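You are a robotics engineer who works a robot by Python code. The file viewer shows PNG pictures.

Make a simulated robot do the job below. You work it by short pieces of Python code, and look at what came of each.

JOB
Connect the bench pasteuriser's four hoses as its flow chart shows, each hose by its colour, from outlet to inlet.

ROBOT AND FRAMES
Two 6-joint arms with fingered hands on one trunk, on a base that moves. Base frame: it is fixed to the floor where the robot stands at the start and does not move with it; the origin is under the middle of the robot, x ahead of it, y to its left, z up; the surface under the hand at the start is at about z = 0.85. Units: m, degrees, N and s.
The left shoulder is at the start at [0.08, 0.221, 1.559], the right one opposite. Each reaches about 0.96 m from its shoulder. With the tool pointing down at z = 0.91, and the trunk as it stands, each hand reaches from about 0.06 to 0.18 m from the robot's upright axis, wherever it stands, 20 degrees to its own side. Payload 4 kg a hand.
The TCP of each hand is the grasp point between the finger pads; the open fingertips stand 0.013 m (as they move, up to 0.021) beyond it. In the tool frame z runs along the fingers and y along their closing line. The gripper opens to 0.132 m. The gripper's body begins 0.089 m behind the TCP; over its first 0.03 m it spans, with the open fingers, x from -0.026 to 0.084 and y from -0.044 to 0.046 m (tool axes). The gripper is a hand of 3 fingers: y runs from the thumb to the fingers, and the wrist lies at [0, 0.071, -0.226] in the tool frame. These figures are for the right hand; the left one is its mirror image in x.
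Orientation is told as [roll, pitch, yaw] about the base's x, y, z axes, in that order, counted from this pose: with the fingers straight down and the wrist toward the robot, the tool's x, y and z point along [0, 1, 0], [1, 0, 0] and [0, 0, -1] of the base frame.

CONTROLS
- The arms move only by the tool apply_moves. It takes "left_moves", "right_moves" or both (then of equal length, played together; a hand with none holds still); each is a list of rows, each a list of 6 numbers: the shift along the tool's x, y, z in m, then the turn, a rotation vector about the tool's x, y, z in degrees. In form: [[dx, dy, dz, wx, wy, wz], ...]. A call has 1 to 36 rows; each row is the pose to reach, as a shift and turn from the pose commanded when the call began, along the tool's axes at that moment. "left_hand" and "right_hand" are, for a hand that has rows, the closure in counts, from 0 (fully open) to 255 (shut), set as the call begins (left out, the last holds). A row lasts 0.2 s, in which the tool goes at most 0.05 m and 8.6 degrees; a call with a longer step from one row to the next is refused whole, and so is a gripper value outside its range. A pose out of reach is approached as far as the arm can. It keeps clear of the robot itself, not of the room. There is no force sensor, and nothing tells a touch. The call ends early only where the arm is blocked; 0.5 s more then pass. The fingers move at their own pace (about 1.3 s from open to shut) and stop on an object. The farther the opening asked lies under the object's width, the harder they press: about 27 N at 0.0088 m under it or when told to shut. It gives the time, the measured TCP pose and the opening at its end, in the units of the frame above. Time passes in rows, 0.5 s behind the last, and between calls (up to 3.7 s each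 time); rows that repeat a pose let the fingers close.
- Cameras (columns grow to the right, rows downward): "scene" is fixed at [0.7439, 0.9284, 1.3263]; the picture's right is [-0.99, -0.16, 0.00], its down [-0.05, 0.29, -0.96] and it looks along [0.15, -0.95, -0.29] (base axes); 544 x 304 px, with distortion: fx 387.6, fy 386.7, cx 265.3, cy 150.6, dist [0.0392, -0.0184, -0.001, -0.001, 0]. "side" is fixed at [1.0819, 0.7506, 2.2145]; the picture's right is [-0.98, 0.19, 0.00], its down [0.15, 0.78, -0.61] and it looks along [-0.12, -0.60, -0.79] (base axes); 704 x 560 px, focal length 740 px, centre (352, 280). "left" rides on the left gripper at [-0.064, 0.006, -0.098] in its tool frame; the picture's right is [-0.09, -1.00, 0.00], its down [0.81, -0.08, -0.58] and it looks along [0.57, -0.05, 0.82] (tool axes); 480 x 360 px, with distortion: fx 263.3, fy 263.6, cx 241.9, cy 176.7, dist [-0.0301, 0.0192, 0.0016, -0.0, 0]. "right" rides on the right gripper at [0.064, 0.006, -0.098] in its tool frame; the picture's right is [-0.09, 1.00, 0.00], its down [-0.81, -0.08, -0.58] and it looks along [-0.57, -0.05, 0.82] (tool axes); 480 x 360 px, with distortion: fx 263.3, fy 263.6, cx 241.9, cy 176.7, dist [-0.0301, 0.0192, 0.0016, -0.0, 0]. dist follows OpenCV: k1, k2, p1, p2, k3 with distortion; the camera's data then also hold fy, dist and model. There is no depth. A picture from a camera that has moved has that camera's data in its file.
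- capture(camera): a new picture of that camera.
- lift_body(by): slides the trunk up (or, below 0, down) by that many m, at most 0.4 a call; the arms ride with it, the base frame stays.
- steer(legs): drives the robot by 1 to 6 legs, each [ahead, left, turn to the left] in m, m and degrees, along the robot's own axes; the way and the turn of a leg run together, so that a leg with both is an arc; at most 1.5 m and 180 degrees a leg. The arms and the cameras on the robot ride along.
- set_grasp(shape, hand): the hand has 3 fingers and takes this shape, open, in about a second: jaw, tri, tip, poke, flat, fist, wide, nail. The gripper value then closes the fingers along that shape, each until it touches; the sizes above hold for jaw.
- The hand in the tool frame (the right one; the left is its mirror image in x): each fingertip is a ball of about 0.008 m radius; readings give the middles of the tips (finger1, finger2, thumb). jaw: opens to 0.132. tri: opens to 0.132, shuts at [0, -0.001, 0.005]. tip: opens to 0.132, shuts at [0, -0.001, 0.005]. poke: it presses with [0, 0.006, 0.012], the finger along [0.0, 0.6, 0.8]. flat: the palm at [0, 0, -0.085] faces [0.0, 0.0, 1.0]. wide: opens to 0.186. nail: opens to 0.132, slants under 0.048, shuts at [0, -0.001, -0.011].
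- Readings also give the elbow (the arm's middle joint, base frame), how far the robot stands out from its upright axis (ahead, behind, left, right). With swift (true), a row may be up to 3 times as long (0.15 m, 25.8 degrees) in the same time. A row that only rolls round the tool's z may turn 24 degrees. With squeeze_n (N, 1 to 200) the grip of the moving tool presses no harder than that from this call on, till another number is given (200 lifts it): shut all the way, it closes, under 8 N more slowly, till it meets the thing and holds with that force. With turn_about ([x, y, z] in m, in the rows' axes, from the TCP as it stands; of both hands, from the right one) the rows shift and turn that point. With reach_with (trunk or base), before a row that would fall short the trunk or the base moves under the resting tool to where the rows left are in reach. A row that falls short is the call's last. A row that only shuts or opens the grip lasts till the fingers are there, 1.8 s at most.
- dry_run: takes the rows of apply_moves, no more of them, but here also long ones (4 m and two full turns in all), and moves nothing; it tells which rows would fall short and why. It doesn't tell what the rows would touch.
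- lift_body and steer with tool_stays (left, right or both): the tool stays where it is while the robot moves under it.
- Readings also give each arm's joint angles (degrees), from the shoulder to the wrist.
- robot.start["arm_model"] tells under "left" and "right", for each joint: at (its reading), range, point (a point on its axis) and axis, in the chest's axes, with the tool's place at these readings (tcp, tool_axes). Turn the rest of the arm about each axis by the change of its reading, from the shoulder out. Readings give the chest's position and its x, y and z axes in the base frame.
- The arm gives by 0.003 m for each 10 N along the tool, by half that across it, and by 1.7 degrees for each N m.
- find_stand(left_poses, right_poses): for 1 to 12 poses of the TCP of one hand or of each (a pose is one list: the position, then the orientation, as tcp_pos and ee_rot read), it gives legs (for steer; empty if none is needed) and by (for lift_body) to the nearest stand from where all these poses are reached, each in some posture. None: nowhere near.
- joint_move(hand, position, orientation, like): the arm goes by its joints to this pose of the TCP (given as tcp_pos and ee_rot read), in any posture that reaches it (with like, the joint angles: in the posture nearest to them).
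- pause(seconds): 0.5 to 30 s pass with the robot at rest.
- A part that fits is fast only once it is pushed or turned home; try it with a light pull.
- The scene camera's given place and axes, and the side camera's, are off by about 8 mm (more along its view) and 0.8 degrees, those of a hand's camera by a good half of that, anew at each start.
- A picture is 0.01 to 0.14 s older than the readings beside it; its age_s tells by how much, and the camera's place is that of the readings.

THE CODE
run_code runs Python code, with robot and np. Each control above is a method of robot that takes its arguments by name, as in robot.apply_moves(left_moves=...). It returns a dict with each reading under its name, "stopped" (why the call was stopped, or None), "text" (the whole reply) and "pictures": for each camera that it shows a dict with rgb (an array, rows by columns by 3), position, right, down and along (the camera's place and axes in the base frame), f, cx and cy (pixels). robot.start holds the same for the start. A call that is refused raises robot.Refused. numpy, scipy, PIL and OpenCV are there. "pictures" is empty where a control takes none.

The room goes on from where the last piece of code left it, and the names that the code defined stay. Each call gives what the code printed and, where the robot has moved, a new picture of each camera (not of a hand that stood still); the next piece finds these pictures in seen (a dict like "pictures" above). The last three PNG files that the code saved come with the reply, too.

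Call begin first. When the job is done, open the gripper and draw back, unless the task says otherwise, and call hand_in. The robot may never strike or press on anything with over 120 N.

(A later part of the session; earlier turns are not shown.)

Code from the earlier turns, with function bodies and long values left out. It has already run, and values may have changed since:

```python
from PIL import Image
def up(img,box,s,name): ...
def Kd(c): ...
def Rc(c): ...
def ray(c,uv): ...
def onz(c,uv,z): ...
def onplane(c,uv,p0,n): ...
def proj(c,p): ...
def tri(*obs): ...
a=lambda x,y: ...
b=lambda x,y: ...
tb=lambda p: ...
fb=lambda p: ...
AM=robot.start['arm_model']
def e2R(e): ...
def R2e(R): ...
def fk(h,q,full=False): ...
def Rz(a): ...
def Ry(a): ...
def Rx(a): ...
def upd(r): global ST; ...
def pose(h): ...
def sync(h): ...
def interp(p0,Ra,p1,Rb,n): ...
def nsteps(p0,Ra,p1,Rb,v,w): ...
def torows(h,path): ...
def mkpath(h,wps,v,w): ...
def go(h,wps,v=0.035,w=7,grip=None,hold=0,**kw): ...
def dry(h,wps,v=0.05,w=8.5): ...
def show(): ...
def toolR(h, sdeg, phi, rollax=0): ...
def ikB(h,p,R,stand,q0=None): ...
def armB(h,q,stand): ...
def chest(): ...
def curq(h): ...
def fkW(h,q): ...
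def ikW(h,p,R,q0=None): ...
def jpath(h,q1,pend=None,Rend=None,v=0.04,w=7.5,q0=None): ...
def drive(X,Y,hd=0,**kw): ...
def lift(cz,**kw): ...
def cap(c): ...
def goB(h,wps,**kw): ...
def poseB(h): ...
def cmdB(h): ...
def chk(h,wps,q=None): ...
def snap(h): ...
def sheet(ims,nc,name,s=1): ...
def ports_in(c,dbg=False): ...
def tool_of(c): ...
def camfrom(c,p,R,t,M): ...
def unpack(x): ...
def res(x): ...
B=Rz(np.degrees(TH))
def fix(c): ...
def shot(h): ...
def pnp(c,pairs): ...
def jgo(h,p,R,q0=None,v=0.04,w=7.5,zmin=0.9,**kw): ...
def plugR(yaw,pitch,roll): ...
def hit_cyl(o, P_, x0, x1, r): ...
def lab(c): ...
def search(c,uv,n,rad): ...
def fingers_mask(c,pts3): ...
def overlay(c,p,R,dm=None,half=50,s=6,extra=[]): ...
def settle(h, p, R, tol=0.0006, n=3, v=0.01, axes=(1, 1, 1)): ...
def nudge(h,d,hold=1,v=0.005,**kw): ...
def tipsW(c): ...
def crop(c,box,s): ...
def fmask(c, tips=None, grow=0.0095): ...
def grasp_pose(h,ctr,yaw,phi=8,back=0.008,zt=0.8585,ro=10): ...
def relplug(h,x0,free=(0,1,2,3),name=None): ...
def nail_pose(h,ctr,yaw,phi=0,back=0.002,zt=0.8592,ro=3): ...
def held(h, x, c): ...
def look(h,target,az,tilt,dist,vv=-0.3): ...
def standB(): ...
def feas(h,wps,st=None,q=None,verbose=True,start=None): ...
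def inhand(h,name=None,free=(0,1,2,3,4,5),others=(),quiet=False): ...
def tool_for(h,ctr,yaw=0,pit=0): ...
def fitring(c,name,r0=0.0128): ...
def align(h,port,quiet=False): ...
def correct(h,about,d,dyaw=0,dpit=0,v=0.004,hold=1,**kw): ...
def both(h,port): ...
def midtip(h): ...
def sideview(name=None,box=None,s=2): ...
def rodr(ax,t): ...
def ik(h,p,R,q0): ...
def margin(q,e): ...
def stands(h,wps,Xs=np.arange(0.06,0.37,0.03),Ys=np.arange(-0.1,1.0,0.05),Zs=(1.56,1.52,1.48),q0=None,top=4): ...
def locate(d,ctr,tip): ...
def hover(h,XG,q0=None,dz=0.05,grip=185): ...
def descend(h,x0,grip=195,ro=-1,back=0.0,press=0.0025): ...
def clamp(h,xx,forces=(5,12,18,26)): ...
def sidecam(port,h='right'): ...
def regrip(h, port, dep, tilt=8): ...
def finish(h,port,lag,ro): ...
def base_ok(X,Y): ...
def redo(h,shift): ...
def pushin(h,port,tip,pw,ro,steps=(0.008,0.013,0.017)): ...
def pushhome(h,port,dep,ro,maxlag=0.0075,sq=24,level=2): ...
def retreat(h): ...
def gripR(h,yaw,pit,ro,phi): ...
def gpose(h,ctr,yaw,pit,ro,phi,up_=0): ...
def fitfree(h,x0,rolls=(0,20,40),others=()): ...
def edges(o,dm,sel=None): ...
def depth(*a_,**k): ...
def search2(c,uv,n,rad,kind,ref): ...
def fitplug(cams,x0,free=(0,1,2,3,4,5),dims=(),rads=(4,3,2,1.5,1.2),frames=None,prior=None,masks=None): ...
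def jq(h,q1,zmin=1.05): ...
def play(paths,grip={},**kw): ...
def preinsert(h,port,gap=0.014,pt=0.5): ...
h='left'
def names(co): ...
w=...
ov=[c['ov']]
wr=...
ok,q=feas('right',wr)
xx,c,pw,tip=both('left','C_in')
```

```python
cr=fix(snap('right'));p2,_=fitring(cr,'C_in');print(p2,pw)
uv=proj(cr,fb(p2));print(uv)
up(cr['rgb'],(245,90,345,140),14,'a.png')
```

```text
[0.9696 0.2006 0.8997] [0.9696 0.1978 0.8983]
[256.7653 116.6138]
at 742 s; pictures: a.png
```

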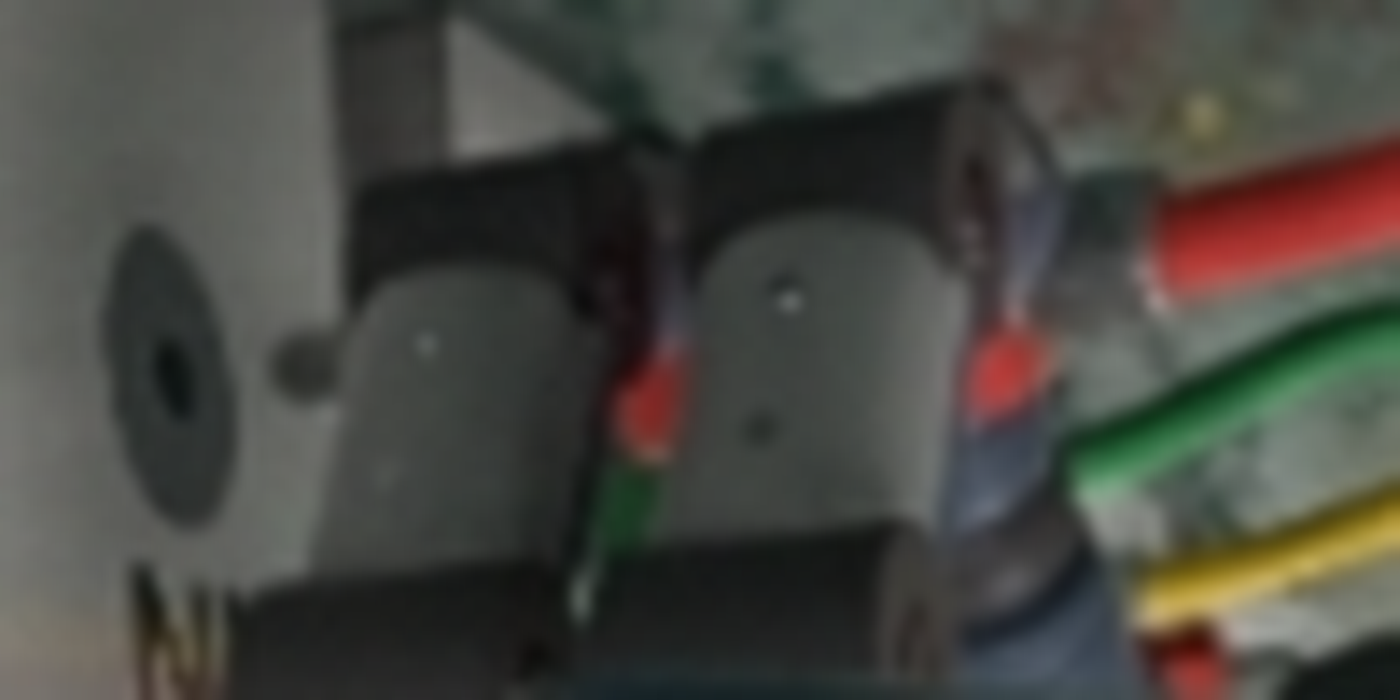

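```python
def onY(c_,uv,Y):
    o,v=ray(c_,uv);o=tb(o);v=B.T@v;return o+v*(Y-o[1])/v[1]
def zpx(px,box,s): return (box[0]+px[0]/s-.5,box[1]+px[1]/s-.5)
bx=(245,90,345,140)
P=[onY(cr,zpx(px,bx,14),p2[1]) for px in ((172,377),(306,366),(1160,252))]
print(((P[1]-P[0])*1000).round(1),((P[2]-P[0])*1000).round(1),np.degrees(np.arctan2(P[2][2]-P[1][2],P[1][0]-P[2][0])))
```

```text
[-11.5   0.    1.2] [-76.1   0.    4.6] 3.0219911427939183
at 742 s; pictures: none, as the robot has not moved
```

```python
correct('left',tip+[-0.003,0,0.001],[0.004,0,-0.001],0,-2.3,hold=2);print(curq('left'))
xx,c,pw,tip=both('left','C_in')
cr=fix(snap('right'));up(cr['rgb'],bx,14,'b.png')
```

```text
[ -29.9   36.5    0.    49.7  -32.7 -106.2  -62.4]
plug [  0.9241   0.198    0.8966   0.2213  -2.1074 -19.3363] 0.36 tips [[-15.2, -14.9, 3.3], [9.6, -14.7, 2.5], [-4.1, 13.9, 3.3]] open 0.0145
C_in [ 0.  -0.5 -0.8] tip-port mm [-1.6  0.3 -1. ] yaw,pitch [ 0.2 -2.1]
at 744 s; pictures: scene, left, side, a.png, b.png
```

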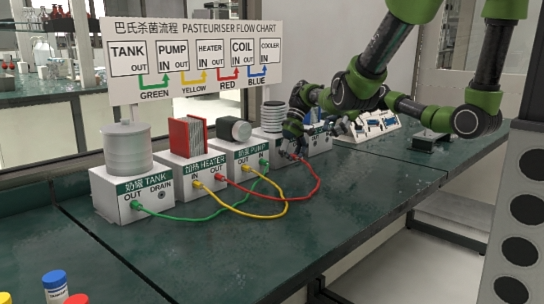

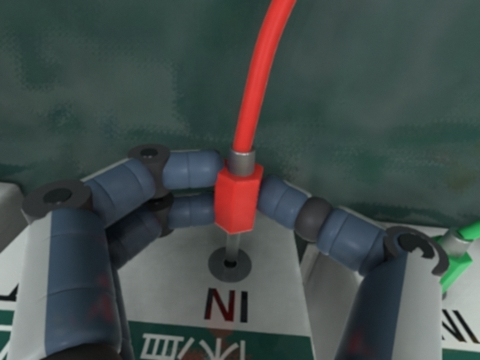

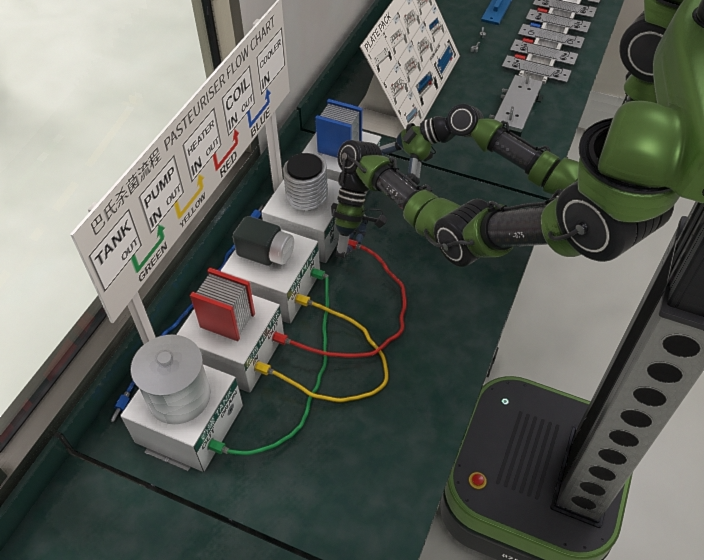

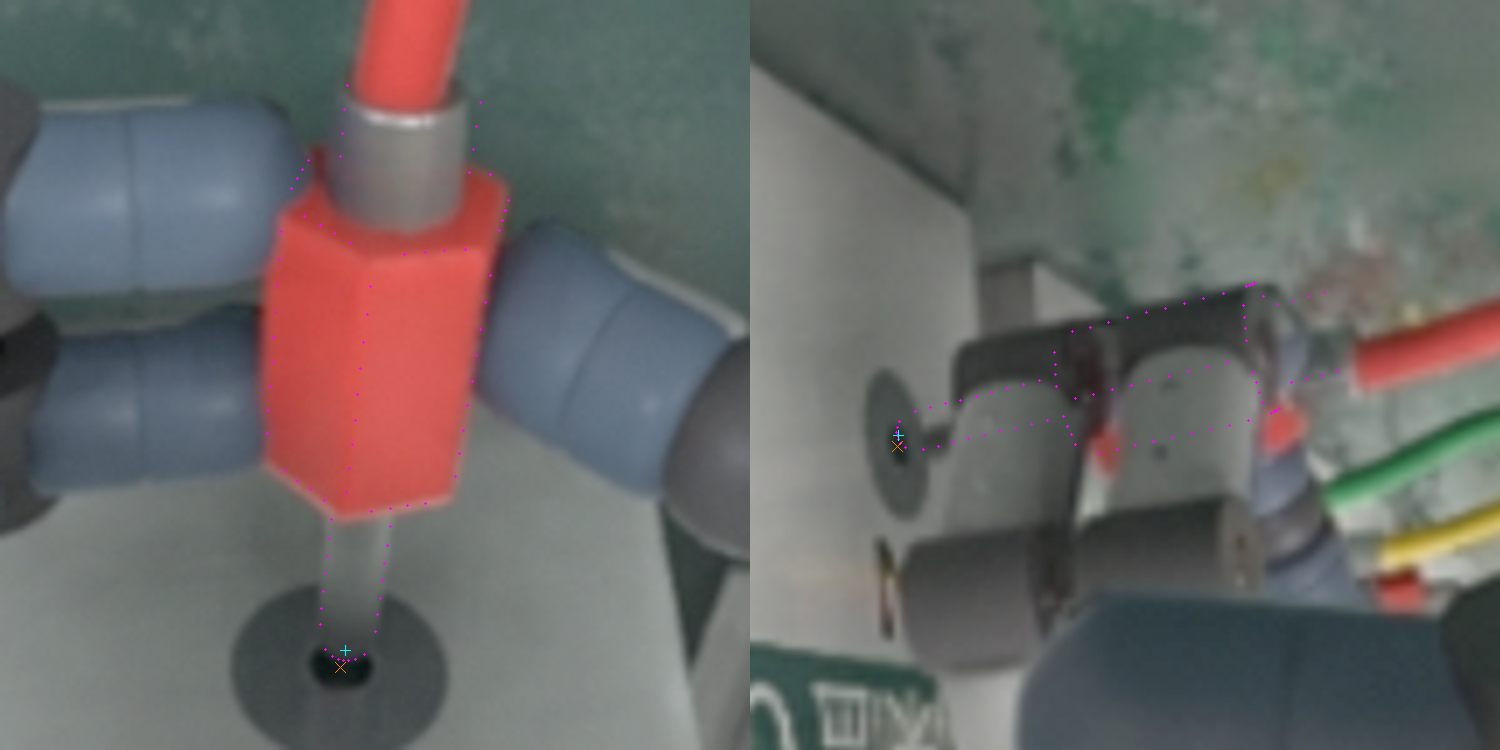

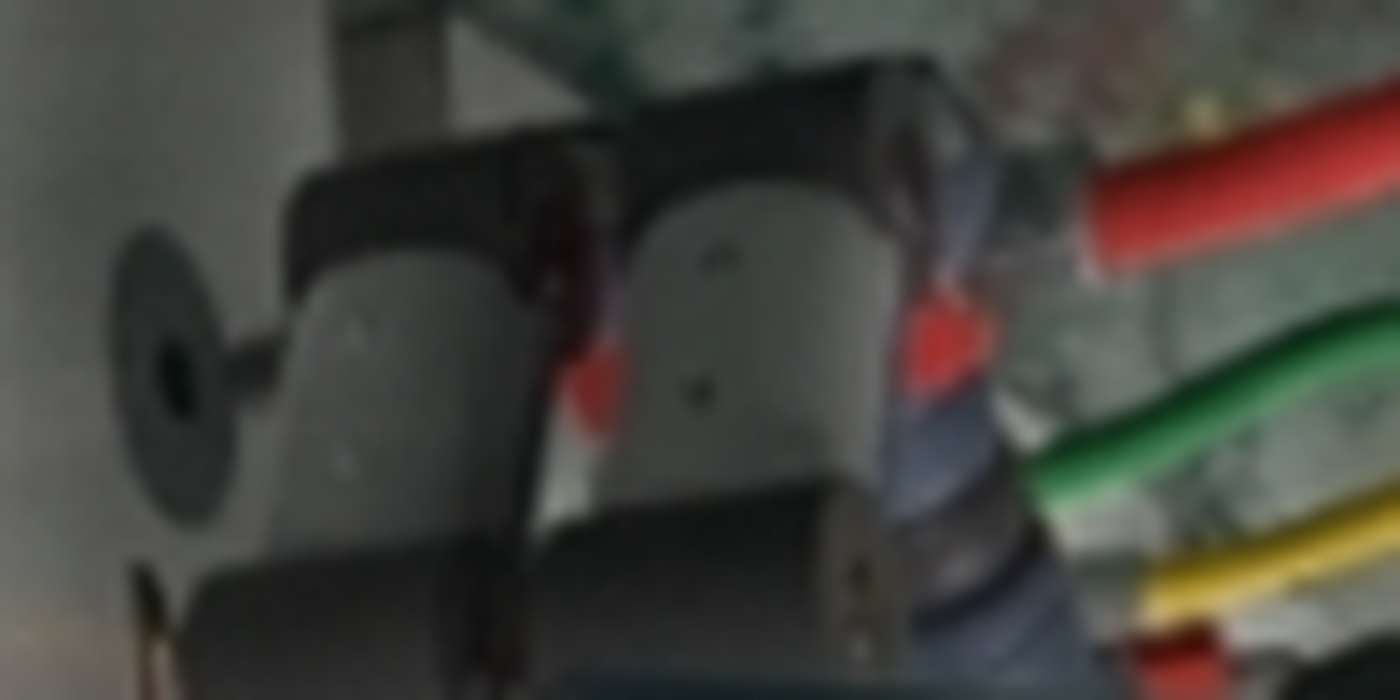

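```python
P=[onY(cr,zpx(px,bx,14),p2[1]) for px in ((175,378),(250,370),(1095,222))]
print(((P[1]-P[0])*1000).round(1),((P[2]-P[0])*1000).round(1),np.degrees(np.arctan2(P[2][2]-P[1][2],P[1][0]-P[2][0])))
nudge('left',[0,-0.0003,-0.0004],hold=0)
dep,xx,lag=pushin('left','C_in',tip-[0.002,0,0],pw,xx[5],steps=(0.003,0.008,0.013))
```

```text
[-6.5  0.   0.5] [-71.7   0.    1.5] 0.8967356055590684
depth 2.2 by hand 2.3 lag [ 0.7  0.8 -0.9] open 0.0145 yaw,roll [  0.8 -21. ]
depth 6.6 by hand 8.0 lag [0.  0.2 0.7] open 0.0145 yaw,roll [  0.7 -16.3]
depth 10.5 by hand 12.7 lag [ 0.3 -0.   1.3] open 0.0146 yaw,roll [ -0.1 -13.6]
at 749 s; pictures: scene, left, side, a.png
```

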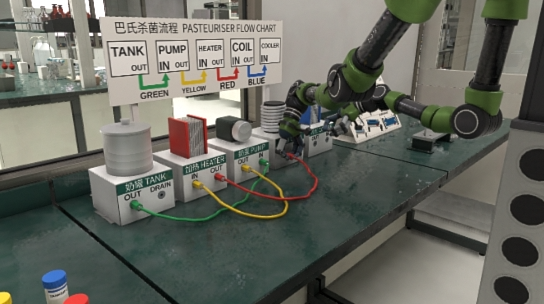

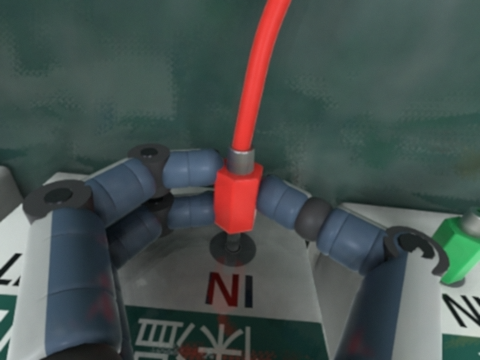

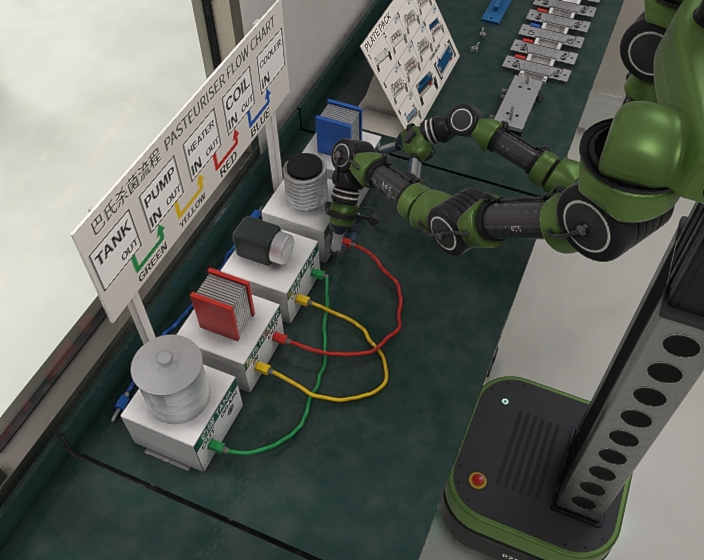

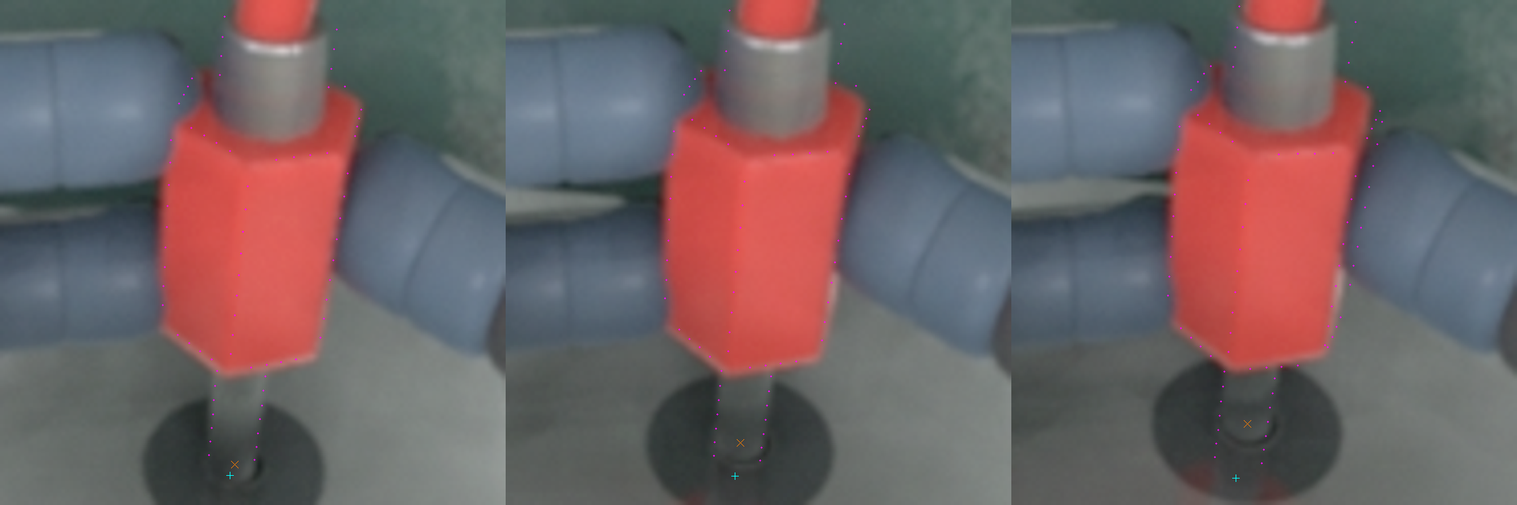

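```python
pa=poseB('left')[0]
nudge('left',[0.004,0,0.001],v=0.003,hold=1);c=shot('left');print(((tb(c['p'])-pa)*1000).round(1))
dep,xx,c=depth('left','C_in',guess=(0.014,0.016),roll=(xx[5],));ov=[c['ov']]
dep,xx,c=regrip('left','C_in',dep);ov.append(c['ov']);sheet(ov,2,'a.png',.8);print(curq('left'))
```

```text
[2.4 0.  0.9]
C_in depth mm 14.8 yaw,roll [ -0.5 -12.5] score 4.06
C_in depth mm 13.3 yaw,roll [ -0.  -17.7] score 4.02
C_in depth mm 12.0 yaw,roll [ -0.3 -17.7] score 4.13
mid rel plug [-9.7 -0.8  1.2]
[-31.9  30.2   0.   59.9 -39.4 -99.9 -66. ]
at 756 s; pictures: scene, left, side, a.png
```

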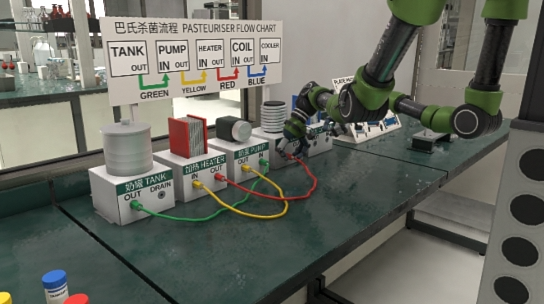

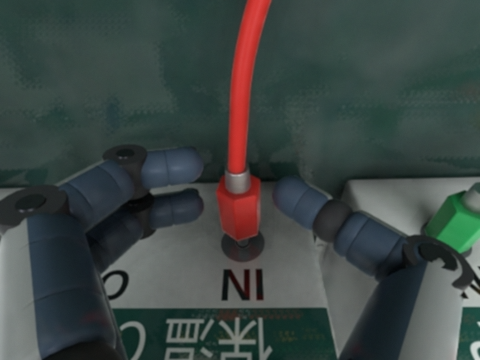

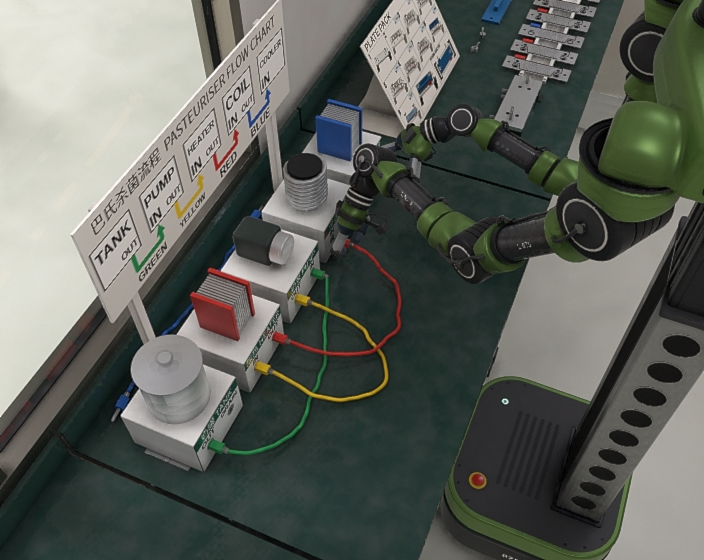

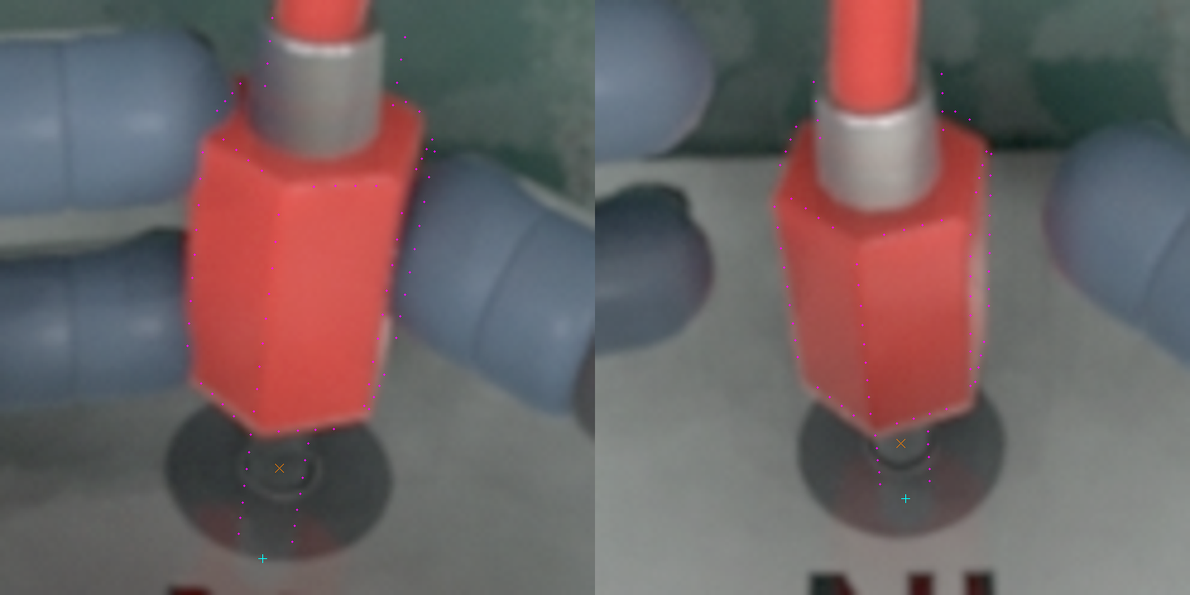

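```python
dep,xx,lag=pushhome('left','C_in',dep,xx[5],level=1)
```

```text
depth 16.7 by hand 15.2 lag [1.9 0.  1. ] open 0.0136 yaw,roll [ -0.2 -21.2]
depth 18.0 by hand 17.2 lag [4.8 0.1 1.8] open 0.0133 yaw,roll [  0.6 -20.5]
depth 24.0 by hand 22.9 lag [4.1 0.3 1.3] open 0.0134 yaw,roll [  0.7 -20.1]
depth 28.9 by hand 27.4 lag [3.8 1.  1.3] open 0.0134 yaw,roll [  0.9 -21.1]
depth 28.8 by hand 27.7 lag [ 5.5 -0.3  2. ] open 0.0134 yaw,roll [  0.2 -21.2]
depth 28.1 by hand 28.1 lag [ 7.1 -0.4  2.2] open 0.0135 yaw,roll [  1.  -20.7]
depth 28.4 by hand 28.2 lag [ 9.  -0.2  2.1] open 0.0135 yaw,roll [  0.7 -20.7]
at 767 s; pictures: scene, left, side, a.png
```

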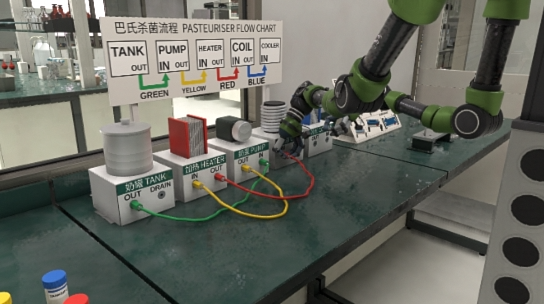

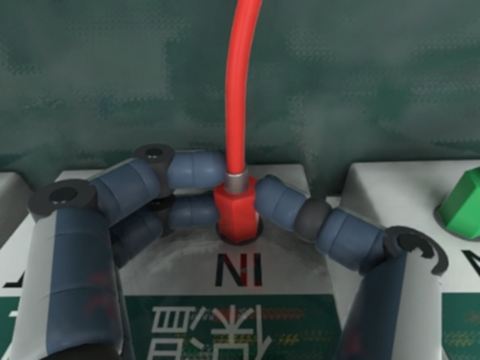

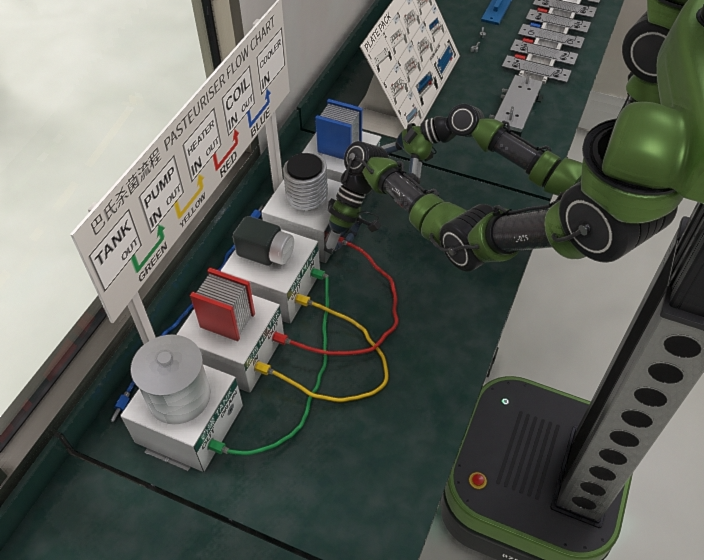

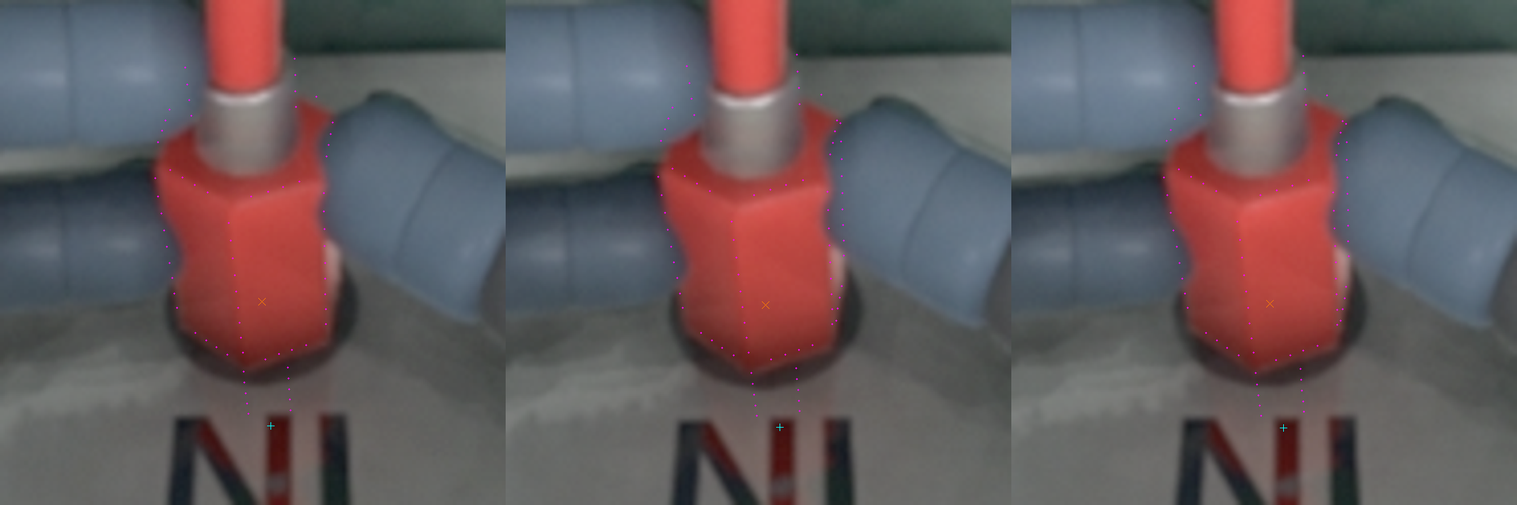

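```python
d2=finish('left','C_in',lag*[1,.5,.5],xx[5]);print(d2)
retreat('left')
cr=shot('right');up(cr['rgb'],(200,70,360,160),8,'b.png')
```

```text
C_in depth mm 29.7 yaw,roll [  0.  -20.8] score 3.43
C_in depth mm 29.3 yaw,roll [  0.4 -21.7] score 3.35
hand went back 3.6
29.274332183732877
at 781 s; pictures: scene, left, side, a.png, b.png
```

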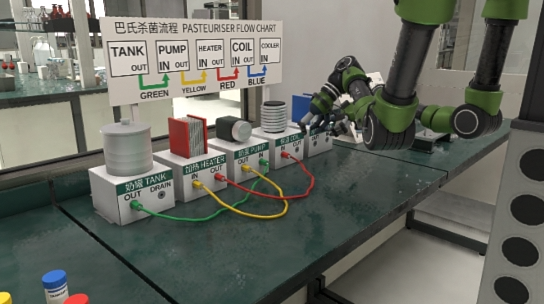

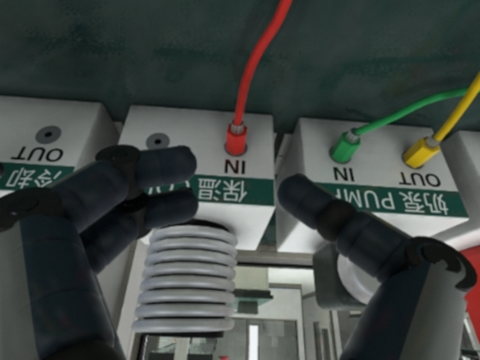

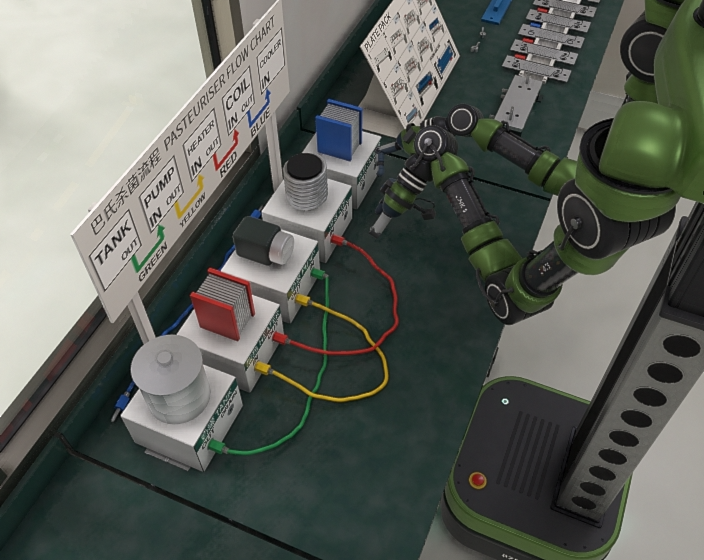

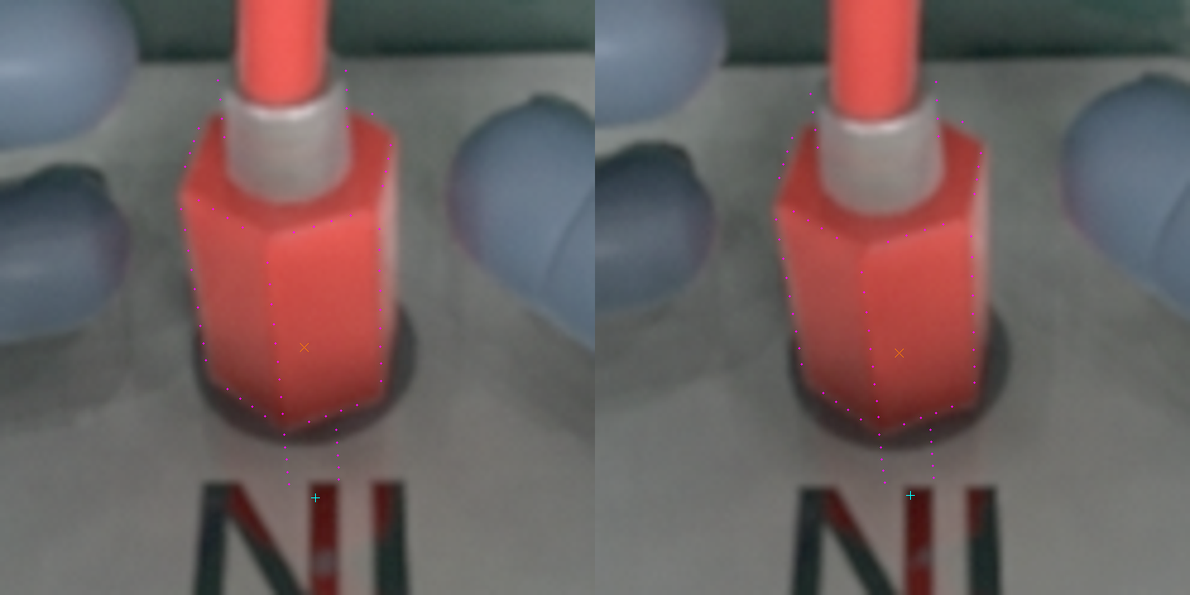

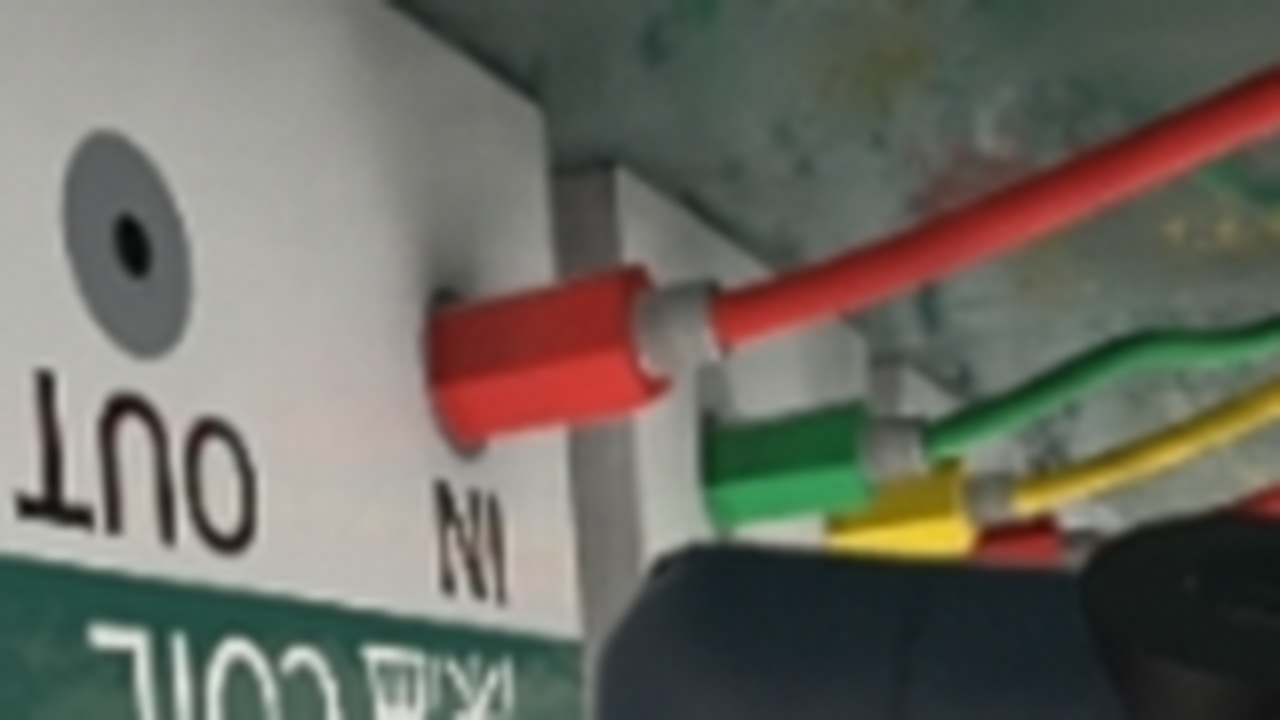

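```python
goB('right',[wr[1],wr[0],(np.array([0.78,-0.22,1.12]),toolR('right',5,30))],v=0.04,w=8)
w=[(np.array([0.84,0.32,1.05]),toolR('left',-10,27)),(np.array([0.82,0.58,1.10]),toolR('left',-10,30))]
ok,q=feas('left',w);assert ok
goB('left',w,v=0.045,w=8)
drive(0.33,0.49);print(standB())
d=sideview('a.png',(60,290,220,480),6)
```

```text
left [ 0.33  0.21 -0.35  1.46] [0.84 0.32 1.05] [ -28.    3.    0.  123.  -48. -107.  -85.] 0.0 True
left [ 0.33  0.21 -0.35  1.46] [0.82 0.58 1.1 ] [  19.   -1.    0.  136.  -23.  -91. -117.] 0.0 True
(np.float64(0.32928797533902227), np.float64(0.49002637612390565), np.float64(-0.4548317945074558), 1.456)
at 789 s; pictures: scene, right, left, side, a.png
```

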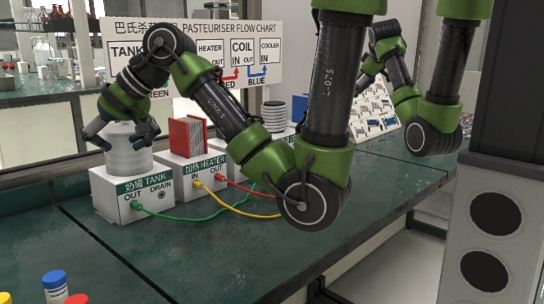

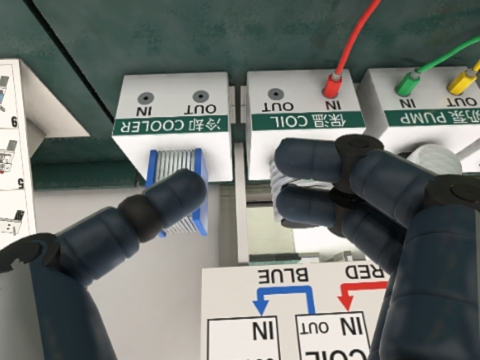

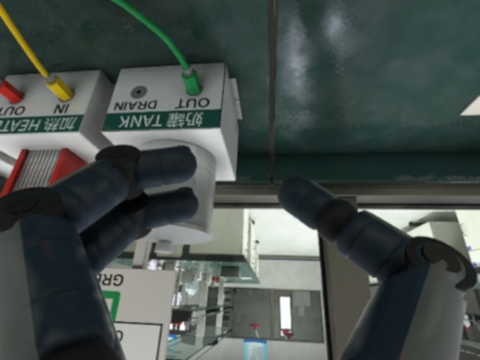

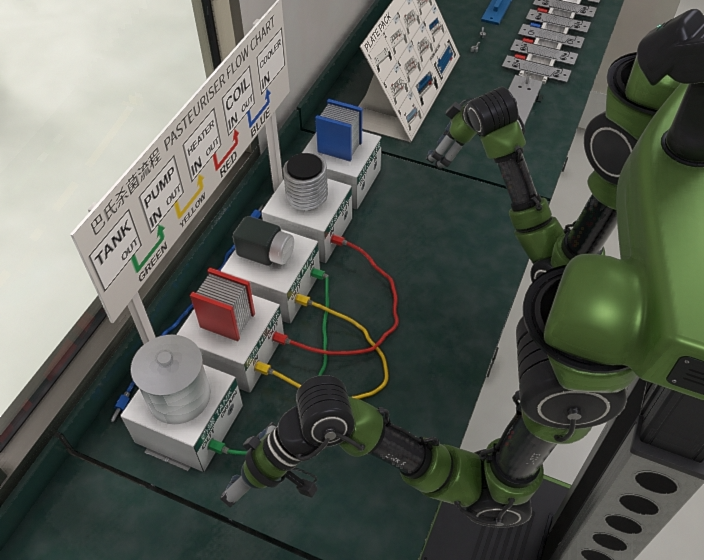

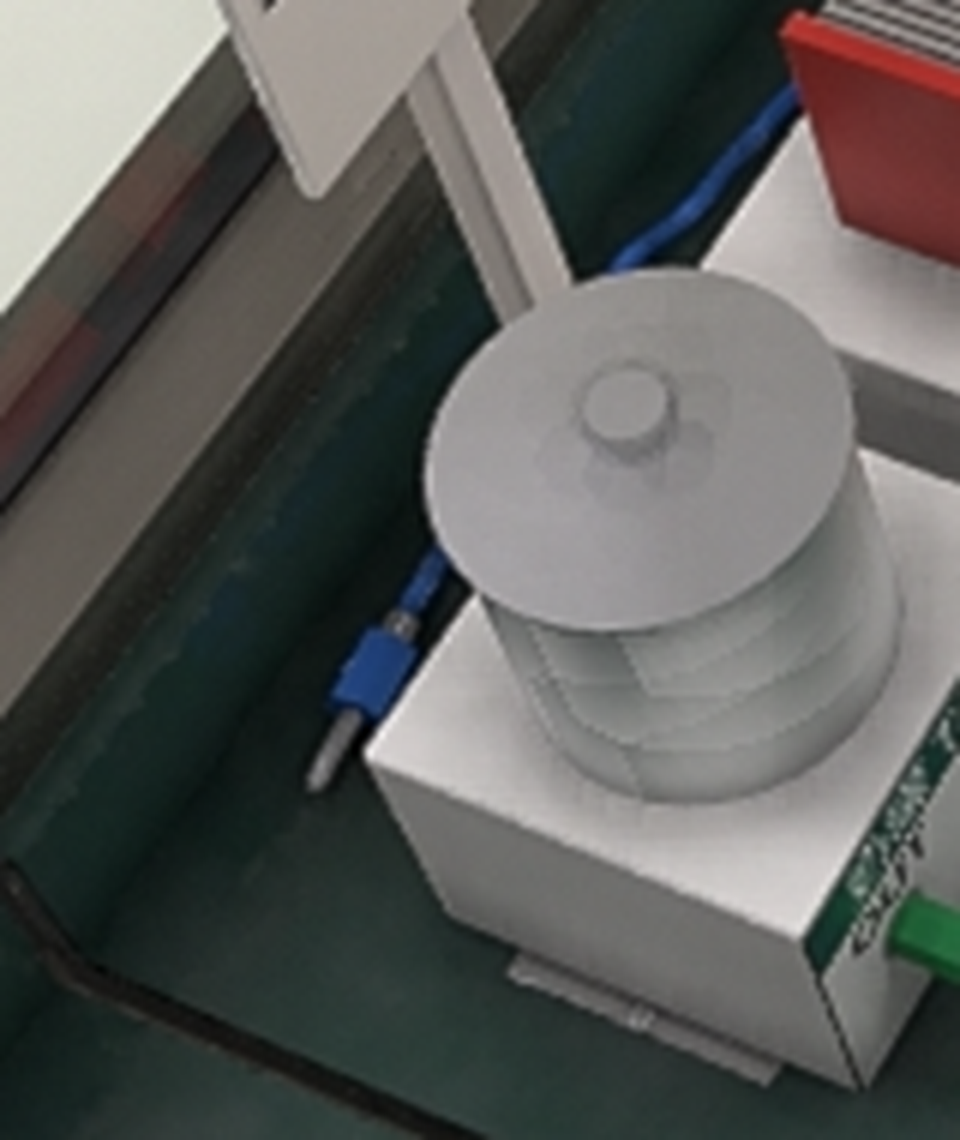

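```python
bx=(60,290,220,480)
print('cam',tb(d['position']))
def Z(px,z): return tb(onz(d,zpx(px,bx,6),z)).round(3)
print('plug ctr',Z((374,672),.859),'tip',Z((314,790),.859),'hose',Z((437,555),.854),Z((620,265),.854),Z((690,215),.854),Z((790,95),.854))
print('tank top back-left',Z((368,755),.96),'top front-left',Z((808,942),.96),'bottom back-left',Z((447,912),.85),'bottom front-left',Z((862,1088),.85))
print('rim foot',Z((68,970),.85),Z((200,790),.85),'rim top',[Z((8,872),z) for z in (0.88,0.9,0.92)])
print('sign corner',[Z((315,195),z) for z in (1.1,1.12)])
print('lid',Z((425,465),1.09),Z((852,410),1.09),Z((600,628),1.09),Z((680,270),1.09))
print(AM.keys() if hasattr(AM,'keys') else type(AM))
print(robot.start['arm_model']['left'])
```

```text
cam [0.4666 1.2258 2.2211]
plug ctr [1.198 0.745 0.859] tip [1.191 0.791 0.859] hose [1.207 0.696 0.854] [1.213 0.566 0.854] [1.201 0.537 0.854] [1.195 0.475 0.854]
tank top back-left [1.129 0.806 0.96 ] top front-left [0.969 0.806 0.96 ] bottom back-left [1.129 0.808 0.85 ] bottom front-left [0.97  0.807 0.85 ]
rim foot [1.233 0.875 0.85 ] [1.232 0.803 0.85 ] rim top [array([1.256, 0.862, 0.88 ]), array([1.244, 0.867, 0.9  ]), array([1.232, 0.873, 0.92 ])]
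sign corner [array([1.178, 0.7  , 1.1  ]), array([1.165, 0.709, 1.12 ])]
lid [1.099 0.763 1.09 ] [0.993 0.697 1.09 ] [1.022 0.789 1.09 ] [1.066 0.674 1.09 ]
dict_keys(['left', 'right'])
{'at': [0.0, 38.66, 0.0, 37.48, 0.0, -115.94, 0.02], 'range': [[-107.0, 107.0], [-66.0, 124.0], [0.0, 0.0], [2.0, 147.0], [-164.0, 164.0], [-115.0, 115.0], [-172.0, 172.0]], 'point': [[0.074, 0.2208, 0.104], [0.0744, 0.2208, 0.0004], [0.145, 0.2208, -0.0872], [0.3393, 0.2208, -0.2677], [0.4367, 0.2208, -0.3305], [0.6626, 0.2208, -0.3854], [0.618, 0.2208, -0.4393]], 'axis': [[-0.0036, 0.0, 1.0], [-0.0001, -1.0, 0.0], [0.0, 0.0, 0.0], [-0.0001, -1.0, 0.0], [-0.9717, 0.0001, 0.2361], [-0.0001, -1.0, 0.0], [0.6374, -0.0001, 0.7706]], 'slides': [False, False, False, False, False, False, False], 'tcp': [0.5935, 0.2209, -0.6115], 'tool_axes': [[-0.0002, 1.0, 0.0002], [1.0, 0.0002, 0.007], [0.007, 0.0002, -1.0]]}
at 789 s; pictures: none, as the robot has not moved
```

```python
views=[]
for p,R in [(np.array([0.84,0.90,1.10]),toolR('left',18,30)),(np.array([0.92,0.92,1.12]),toolR('left',15,30))]:
    ok,q=feas('left',[(p,R)]);assert ok
    goB('left',[(p,R)],v=0.04,w=8,grip=60,hold=2);views.append(shot('left'))
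Image.fromarray(np.hstack([v['rgb'] for v in views])).resize((1920,720),Image.BICUBIC).save('a.png')
```

```text
left [ 0.33  0.49 -0.45  1.46] [0.84 0.9  1.1 ] [  15.    6.    0.  127.  -43. -102.  -97.] 0.0 True
left [ 0.33  0.49 -0.45  1.46] [0.92 0.92 1.12] [ 15.  18.   0. 114. -41. -99. -98.] 0.0 True
at 794 s; pictures: scene, left, side, a.png
```

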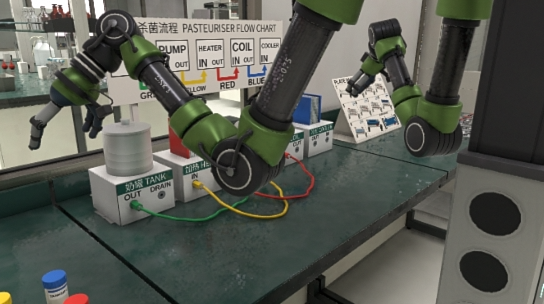

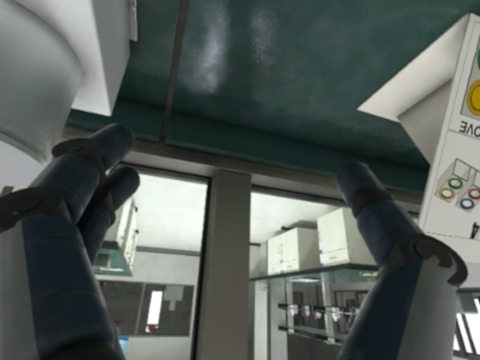

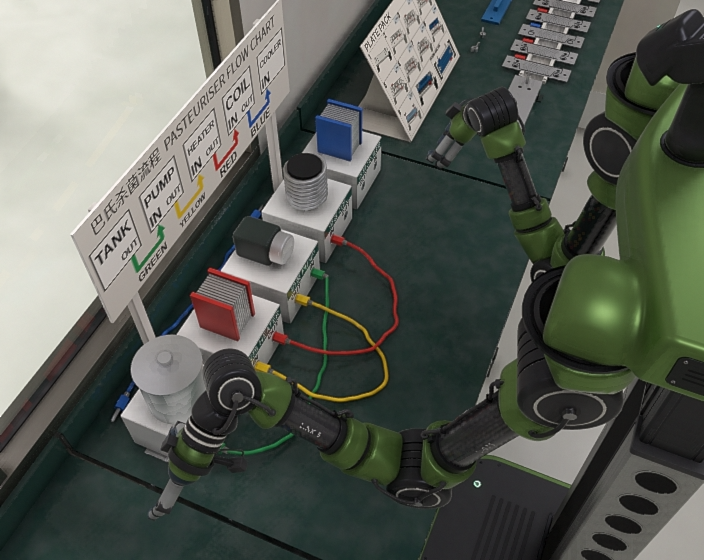

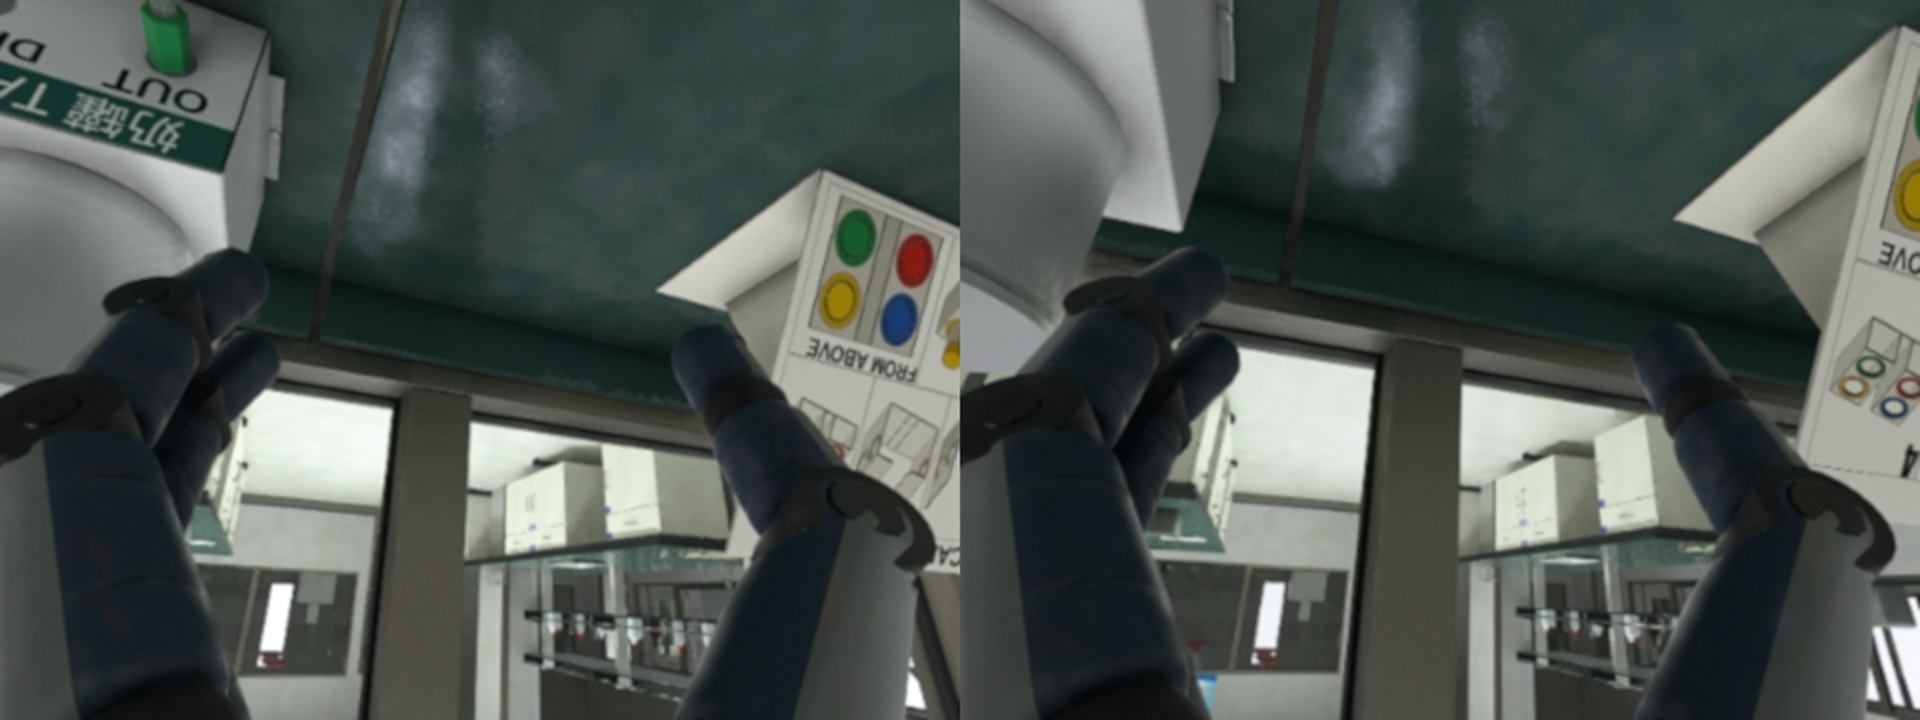

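```python
def tri2(lst):
    A_=np.zeros((3,3));b_=np.zeros(3)
    for c_,uv in lst:
        o,v=ray(c_,uv);v=v/np.linalg.norm(v);M=np.eye(3)-np.outer(v,v);A_+=M;b_+=M@o
    p=np.linalg.solve(A_,b_);return tb(p).round(3),[np.round(proj(c_,p)-uv,1).tolist() for c_,uv in lst]
v0,v1=views
f0=lambda px:(px[0]/2-.5,px[1]/2-.5);f1=lambda px:((px[0]-960)/2-.5,px[1]/2-.5)
for n,a0,a1 in [('card front',(822,170),(1900,26)),('card rear',(657,291),(1675,218)),('mullR',(413,392),(1397,340)),('mullL',(470,398),(1462,349))]:
    print(n,tri2([(v0,f0(a0)),(v1,f1(a1))]),tb(onz(v0,f0(a0),.85)).round(3),tb(onz(v1,f1(a1),.85)).round(3))
print('rimtop',tri2([(v0,f0((316,340))),(v1,f1((1286,287))),(d,zpx((8,872),bx,6))]))
print('rimfoot',tri2([(v0,f0((328,275))),(v1,f1((1297,215))),(d,zpx((68,970),bx,6))]))
up(d['rgb'],(0,330,140,560),6,'a.png')
```

```text
card front (array([0.912, 1.194, 0.857]), [[0.3, 0.1], [-0.4, -0.1]]) [0.916 1.202 0.85 ] [0.914 1.202 0.85 ]
card rear (array([1.096, 1.19 , 0.861]), [[0.1, 0.1], [-0.2, -0.1]]) [1.109 1.202 0.85 ] [1.106 1.201 0.85 ]
mullR (array([1.225, 0.977, 0.965]), [[0.3, -0.0], [-0.3, 0.0]]) [1.529 1.048 0.85 ] [1.455 1.029 0.85 ]
mullL (array([1.233, 1.042, 0.958]), [[0.4, 0.1], [-0.4, -0.1]]) [1.512 1.142 0.85 ] [1.446 1.122 0.85 ]
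rimtop (array([1.227, 0.876, 0.93 ]), [[0.1, 1.0], [-0.1, -1.4], [-0.2, -0.1]])
rimfoot (array([1.235, 0.874, 0.848]), [[-0.3, 0.1], [0.5, -0.2], [0.0, -0.1]])
at 794 s; pictures: a.png
```

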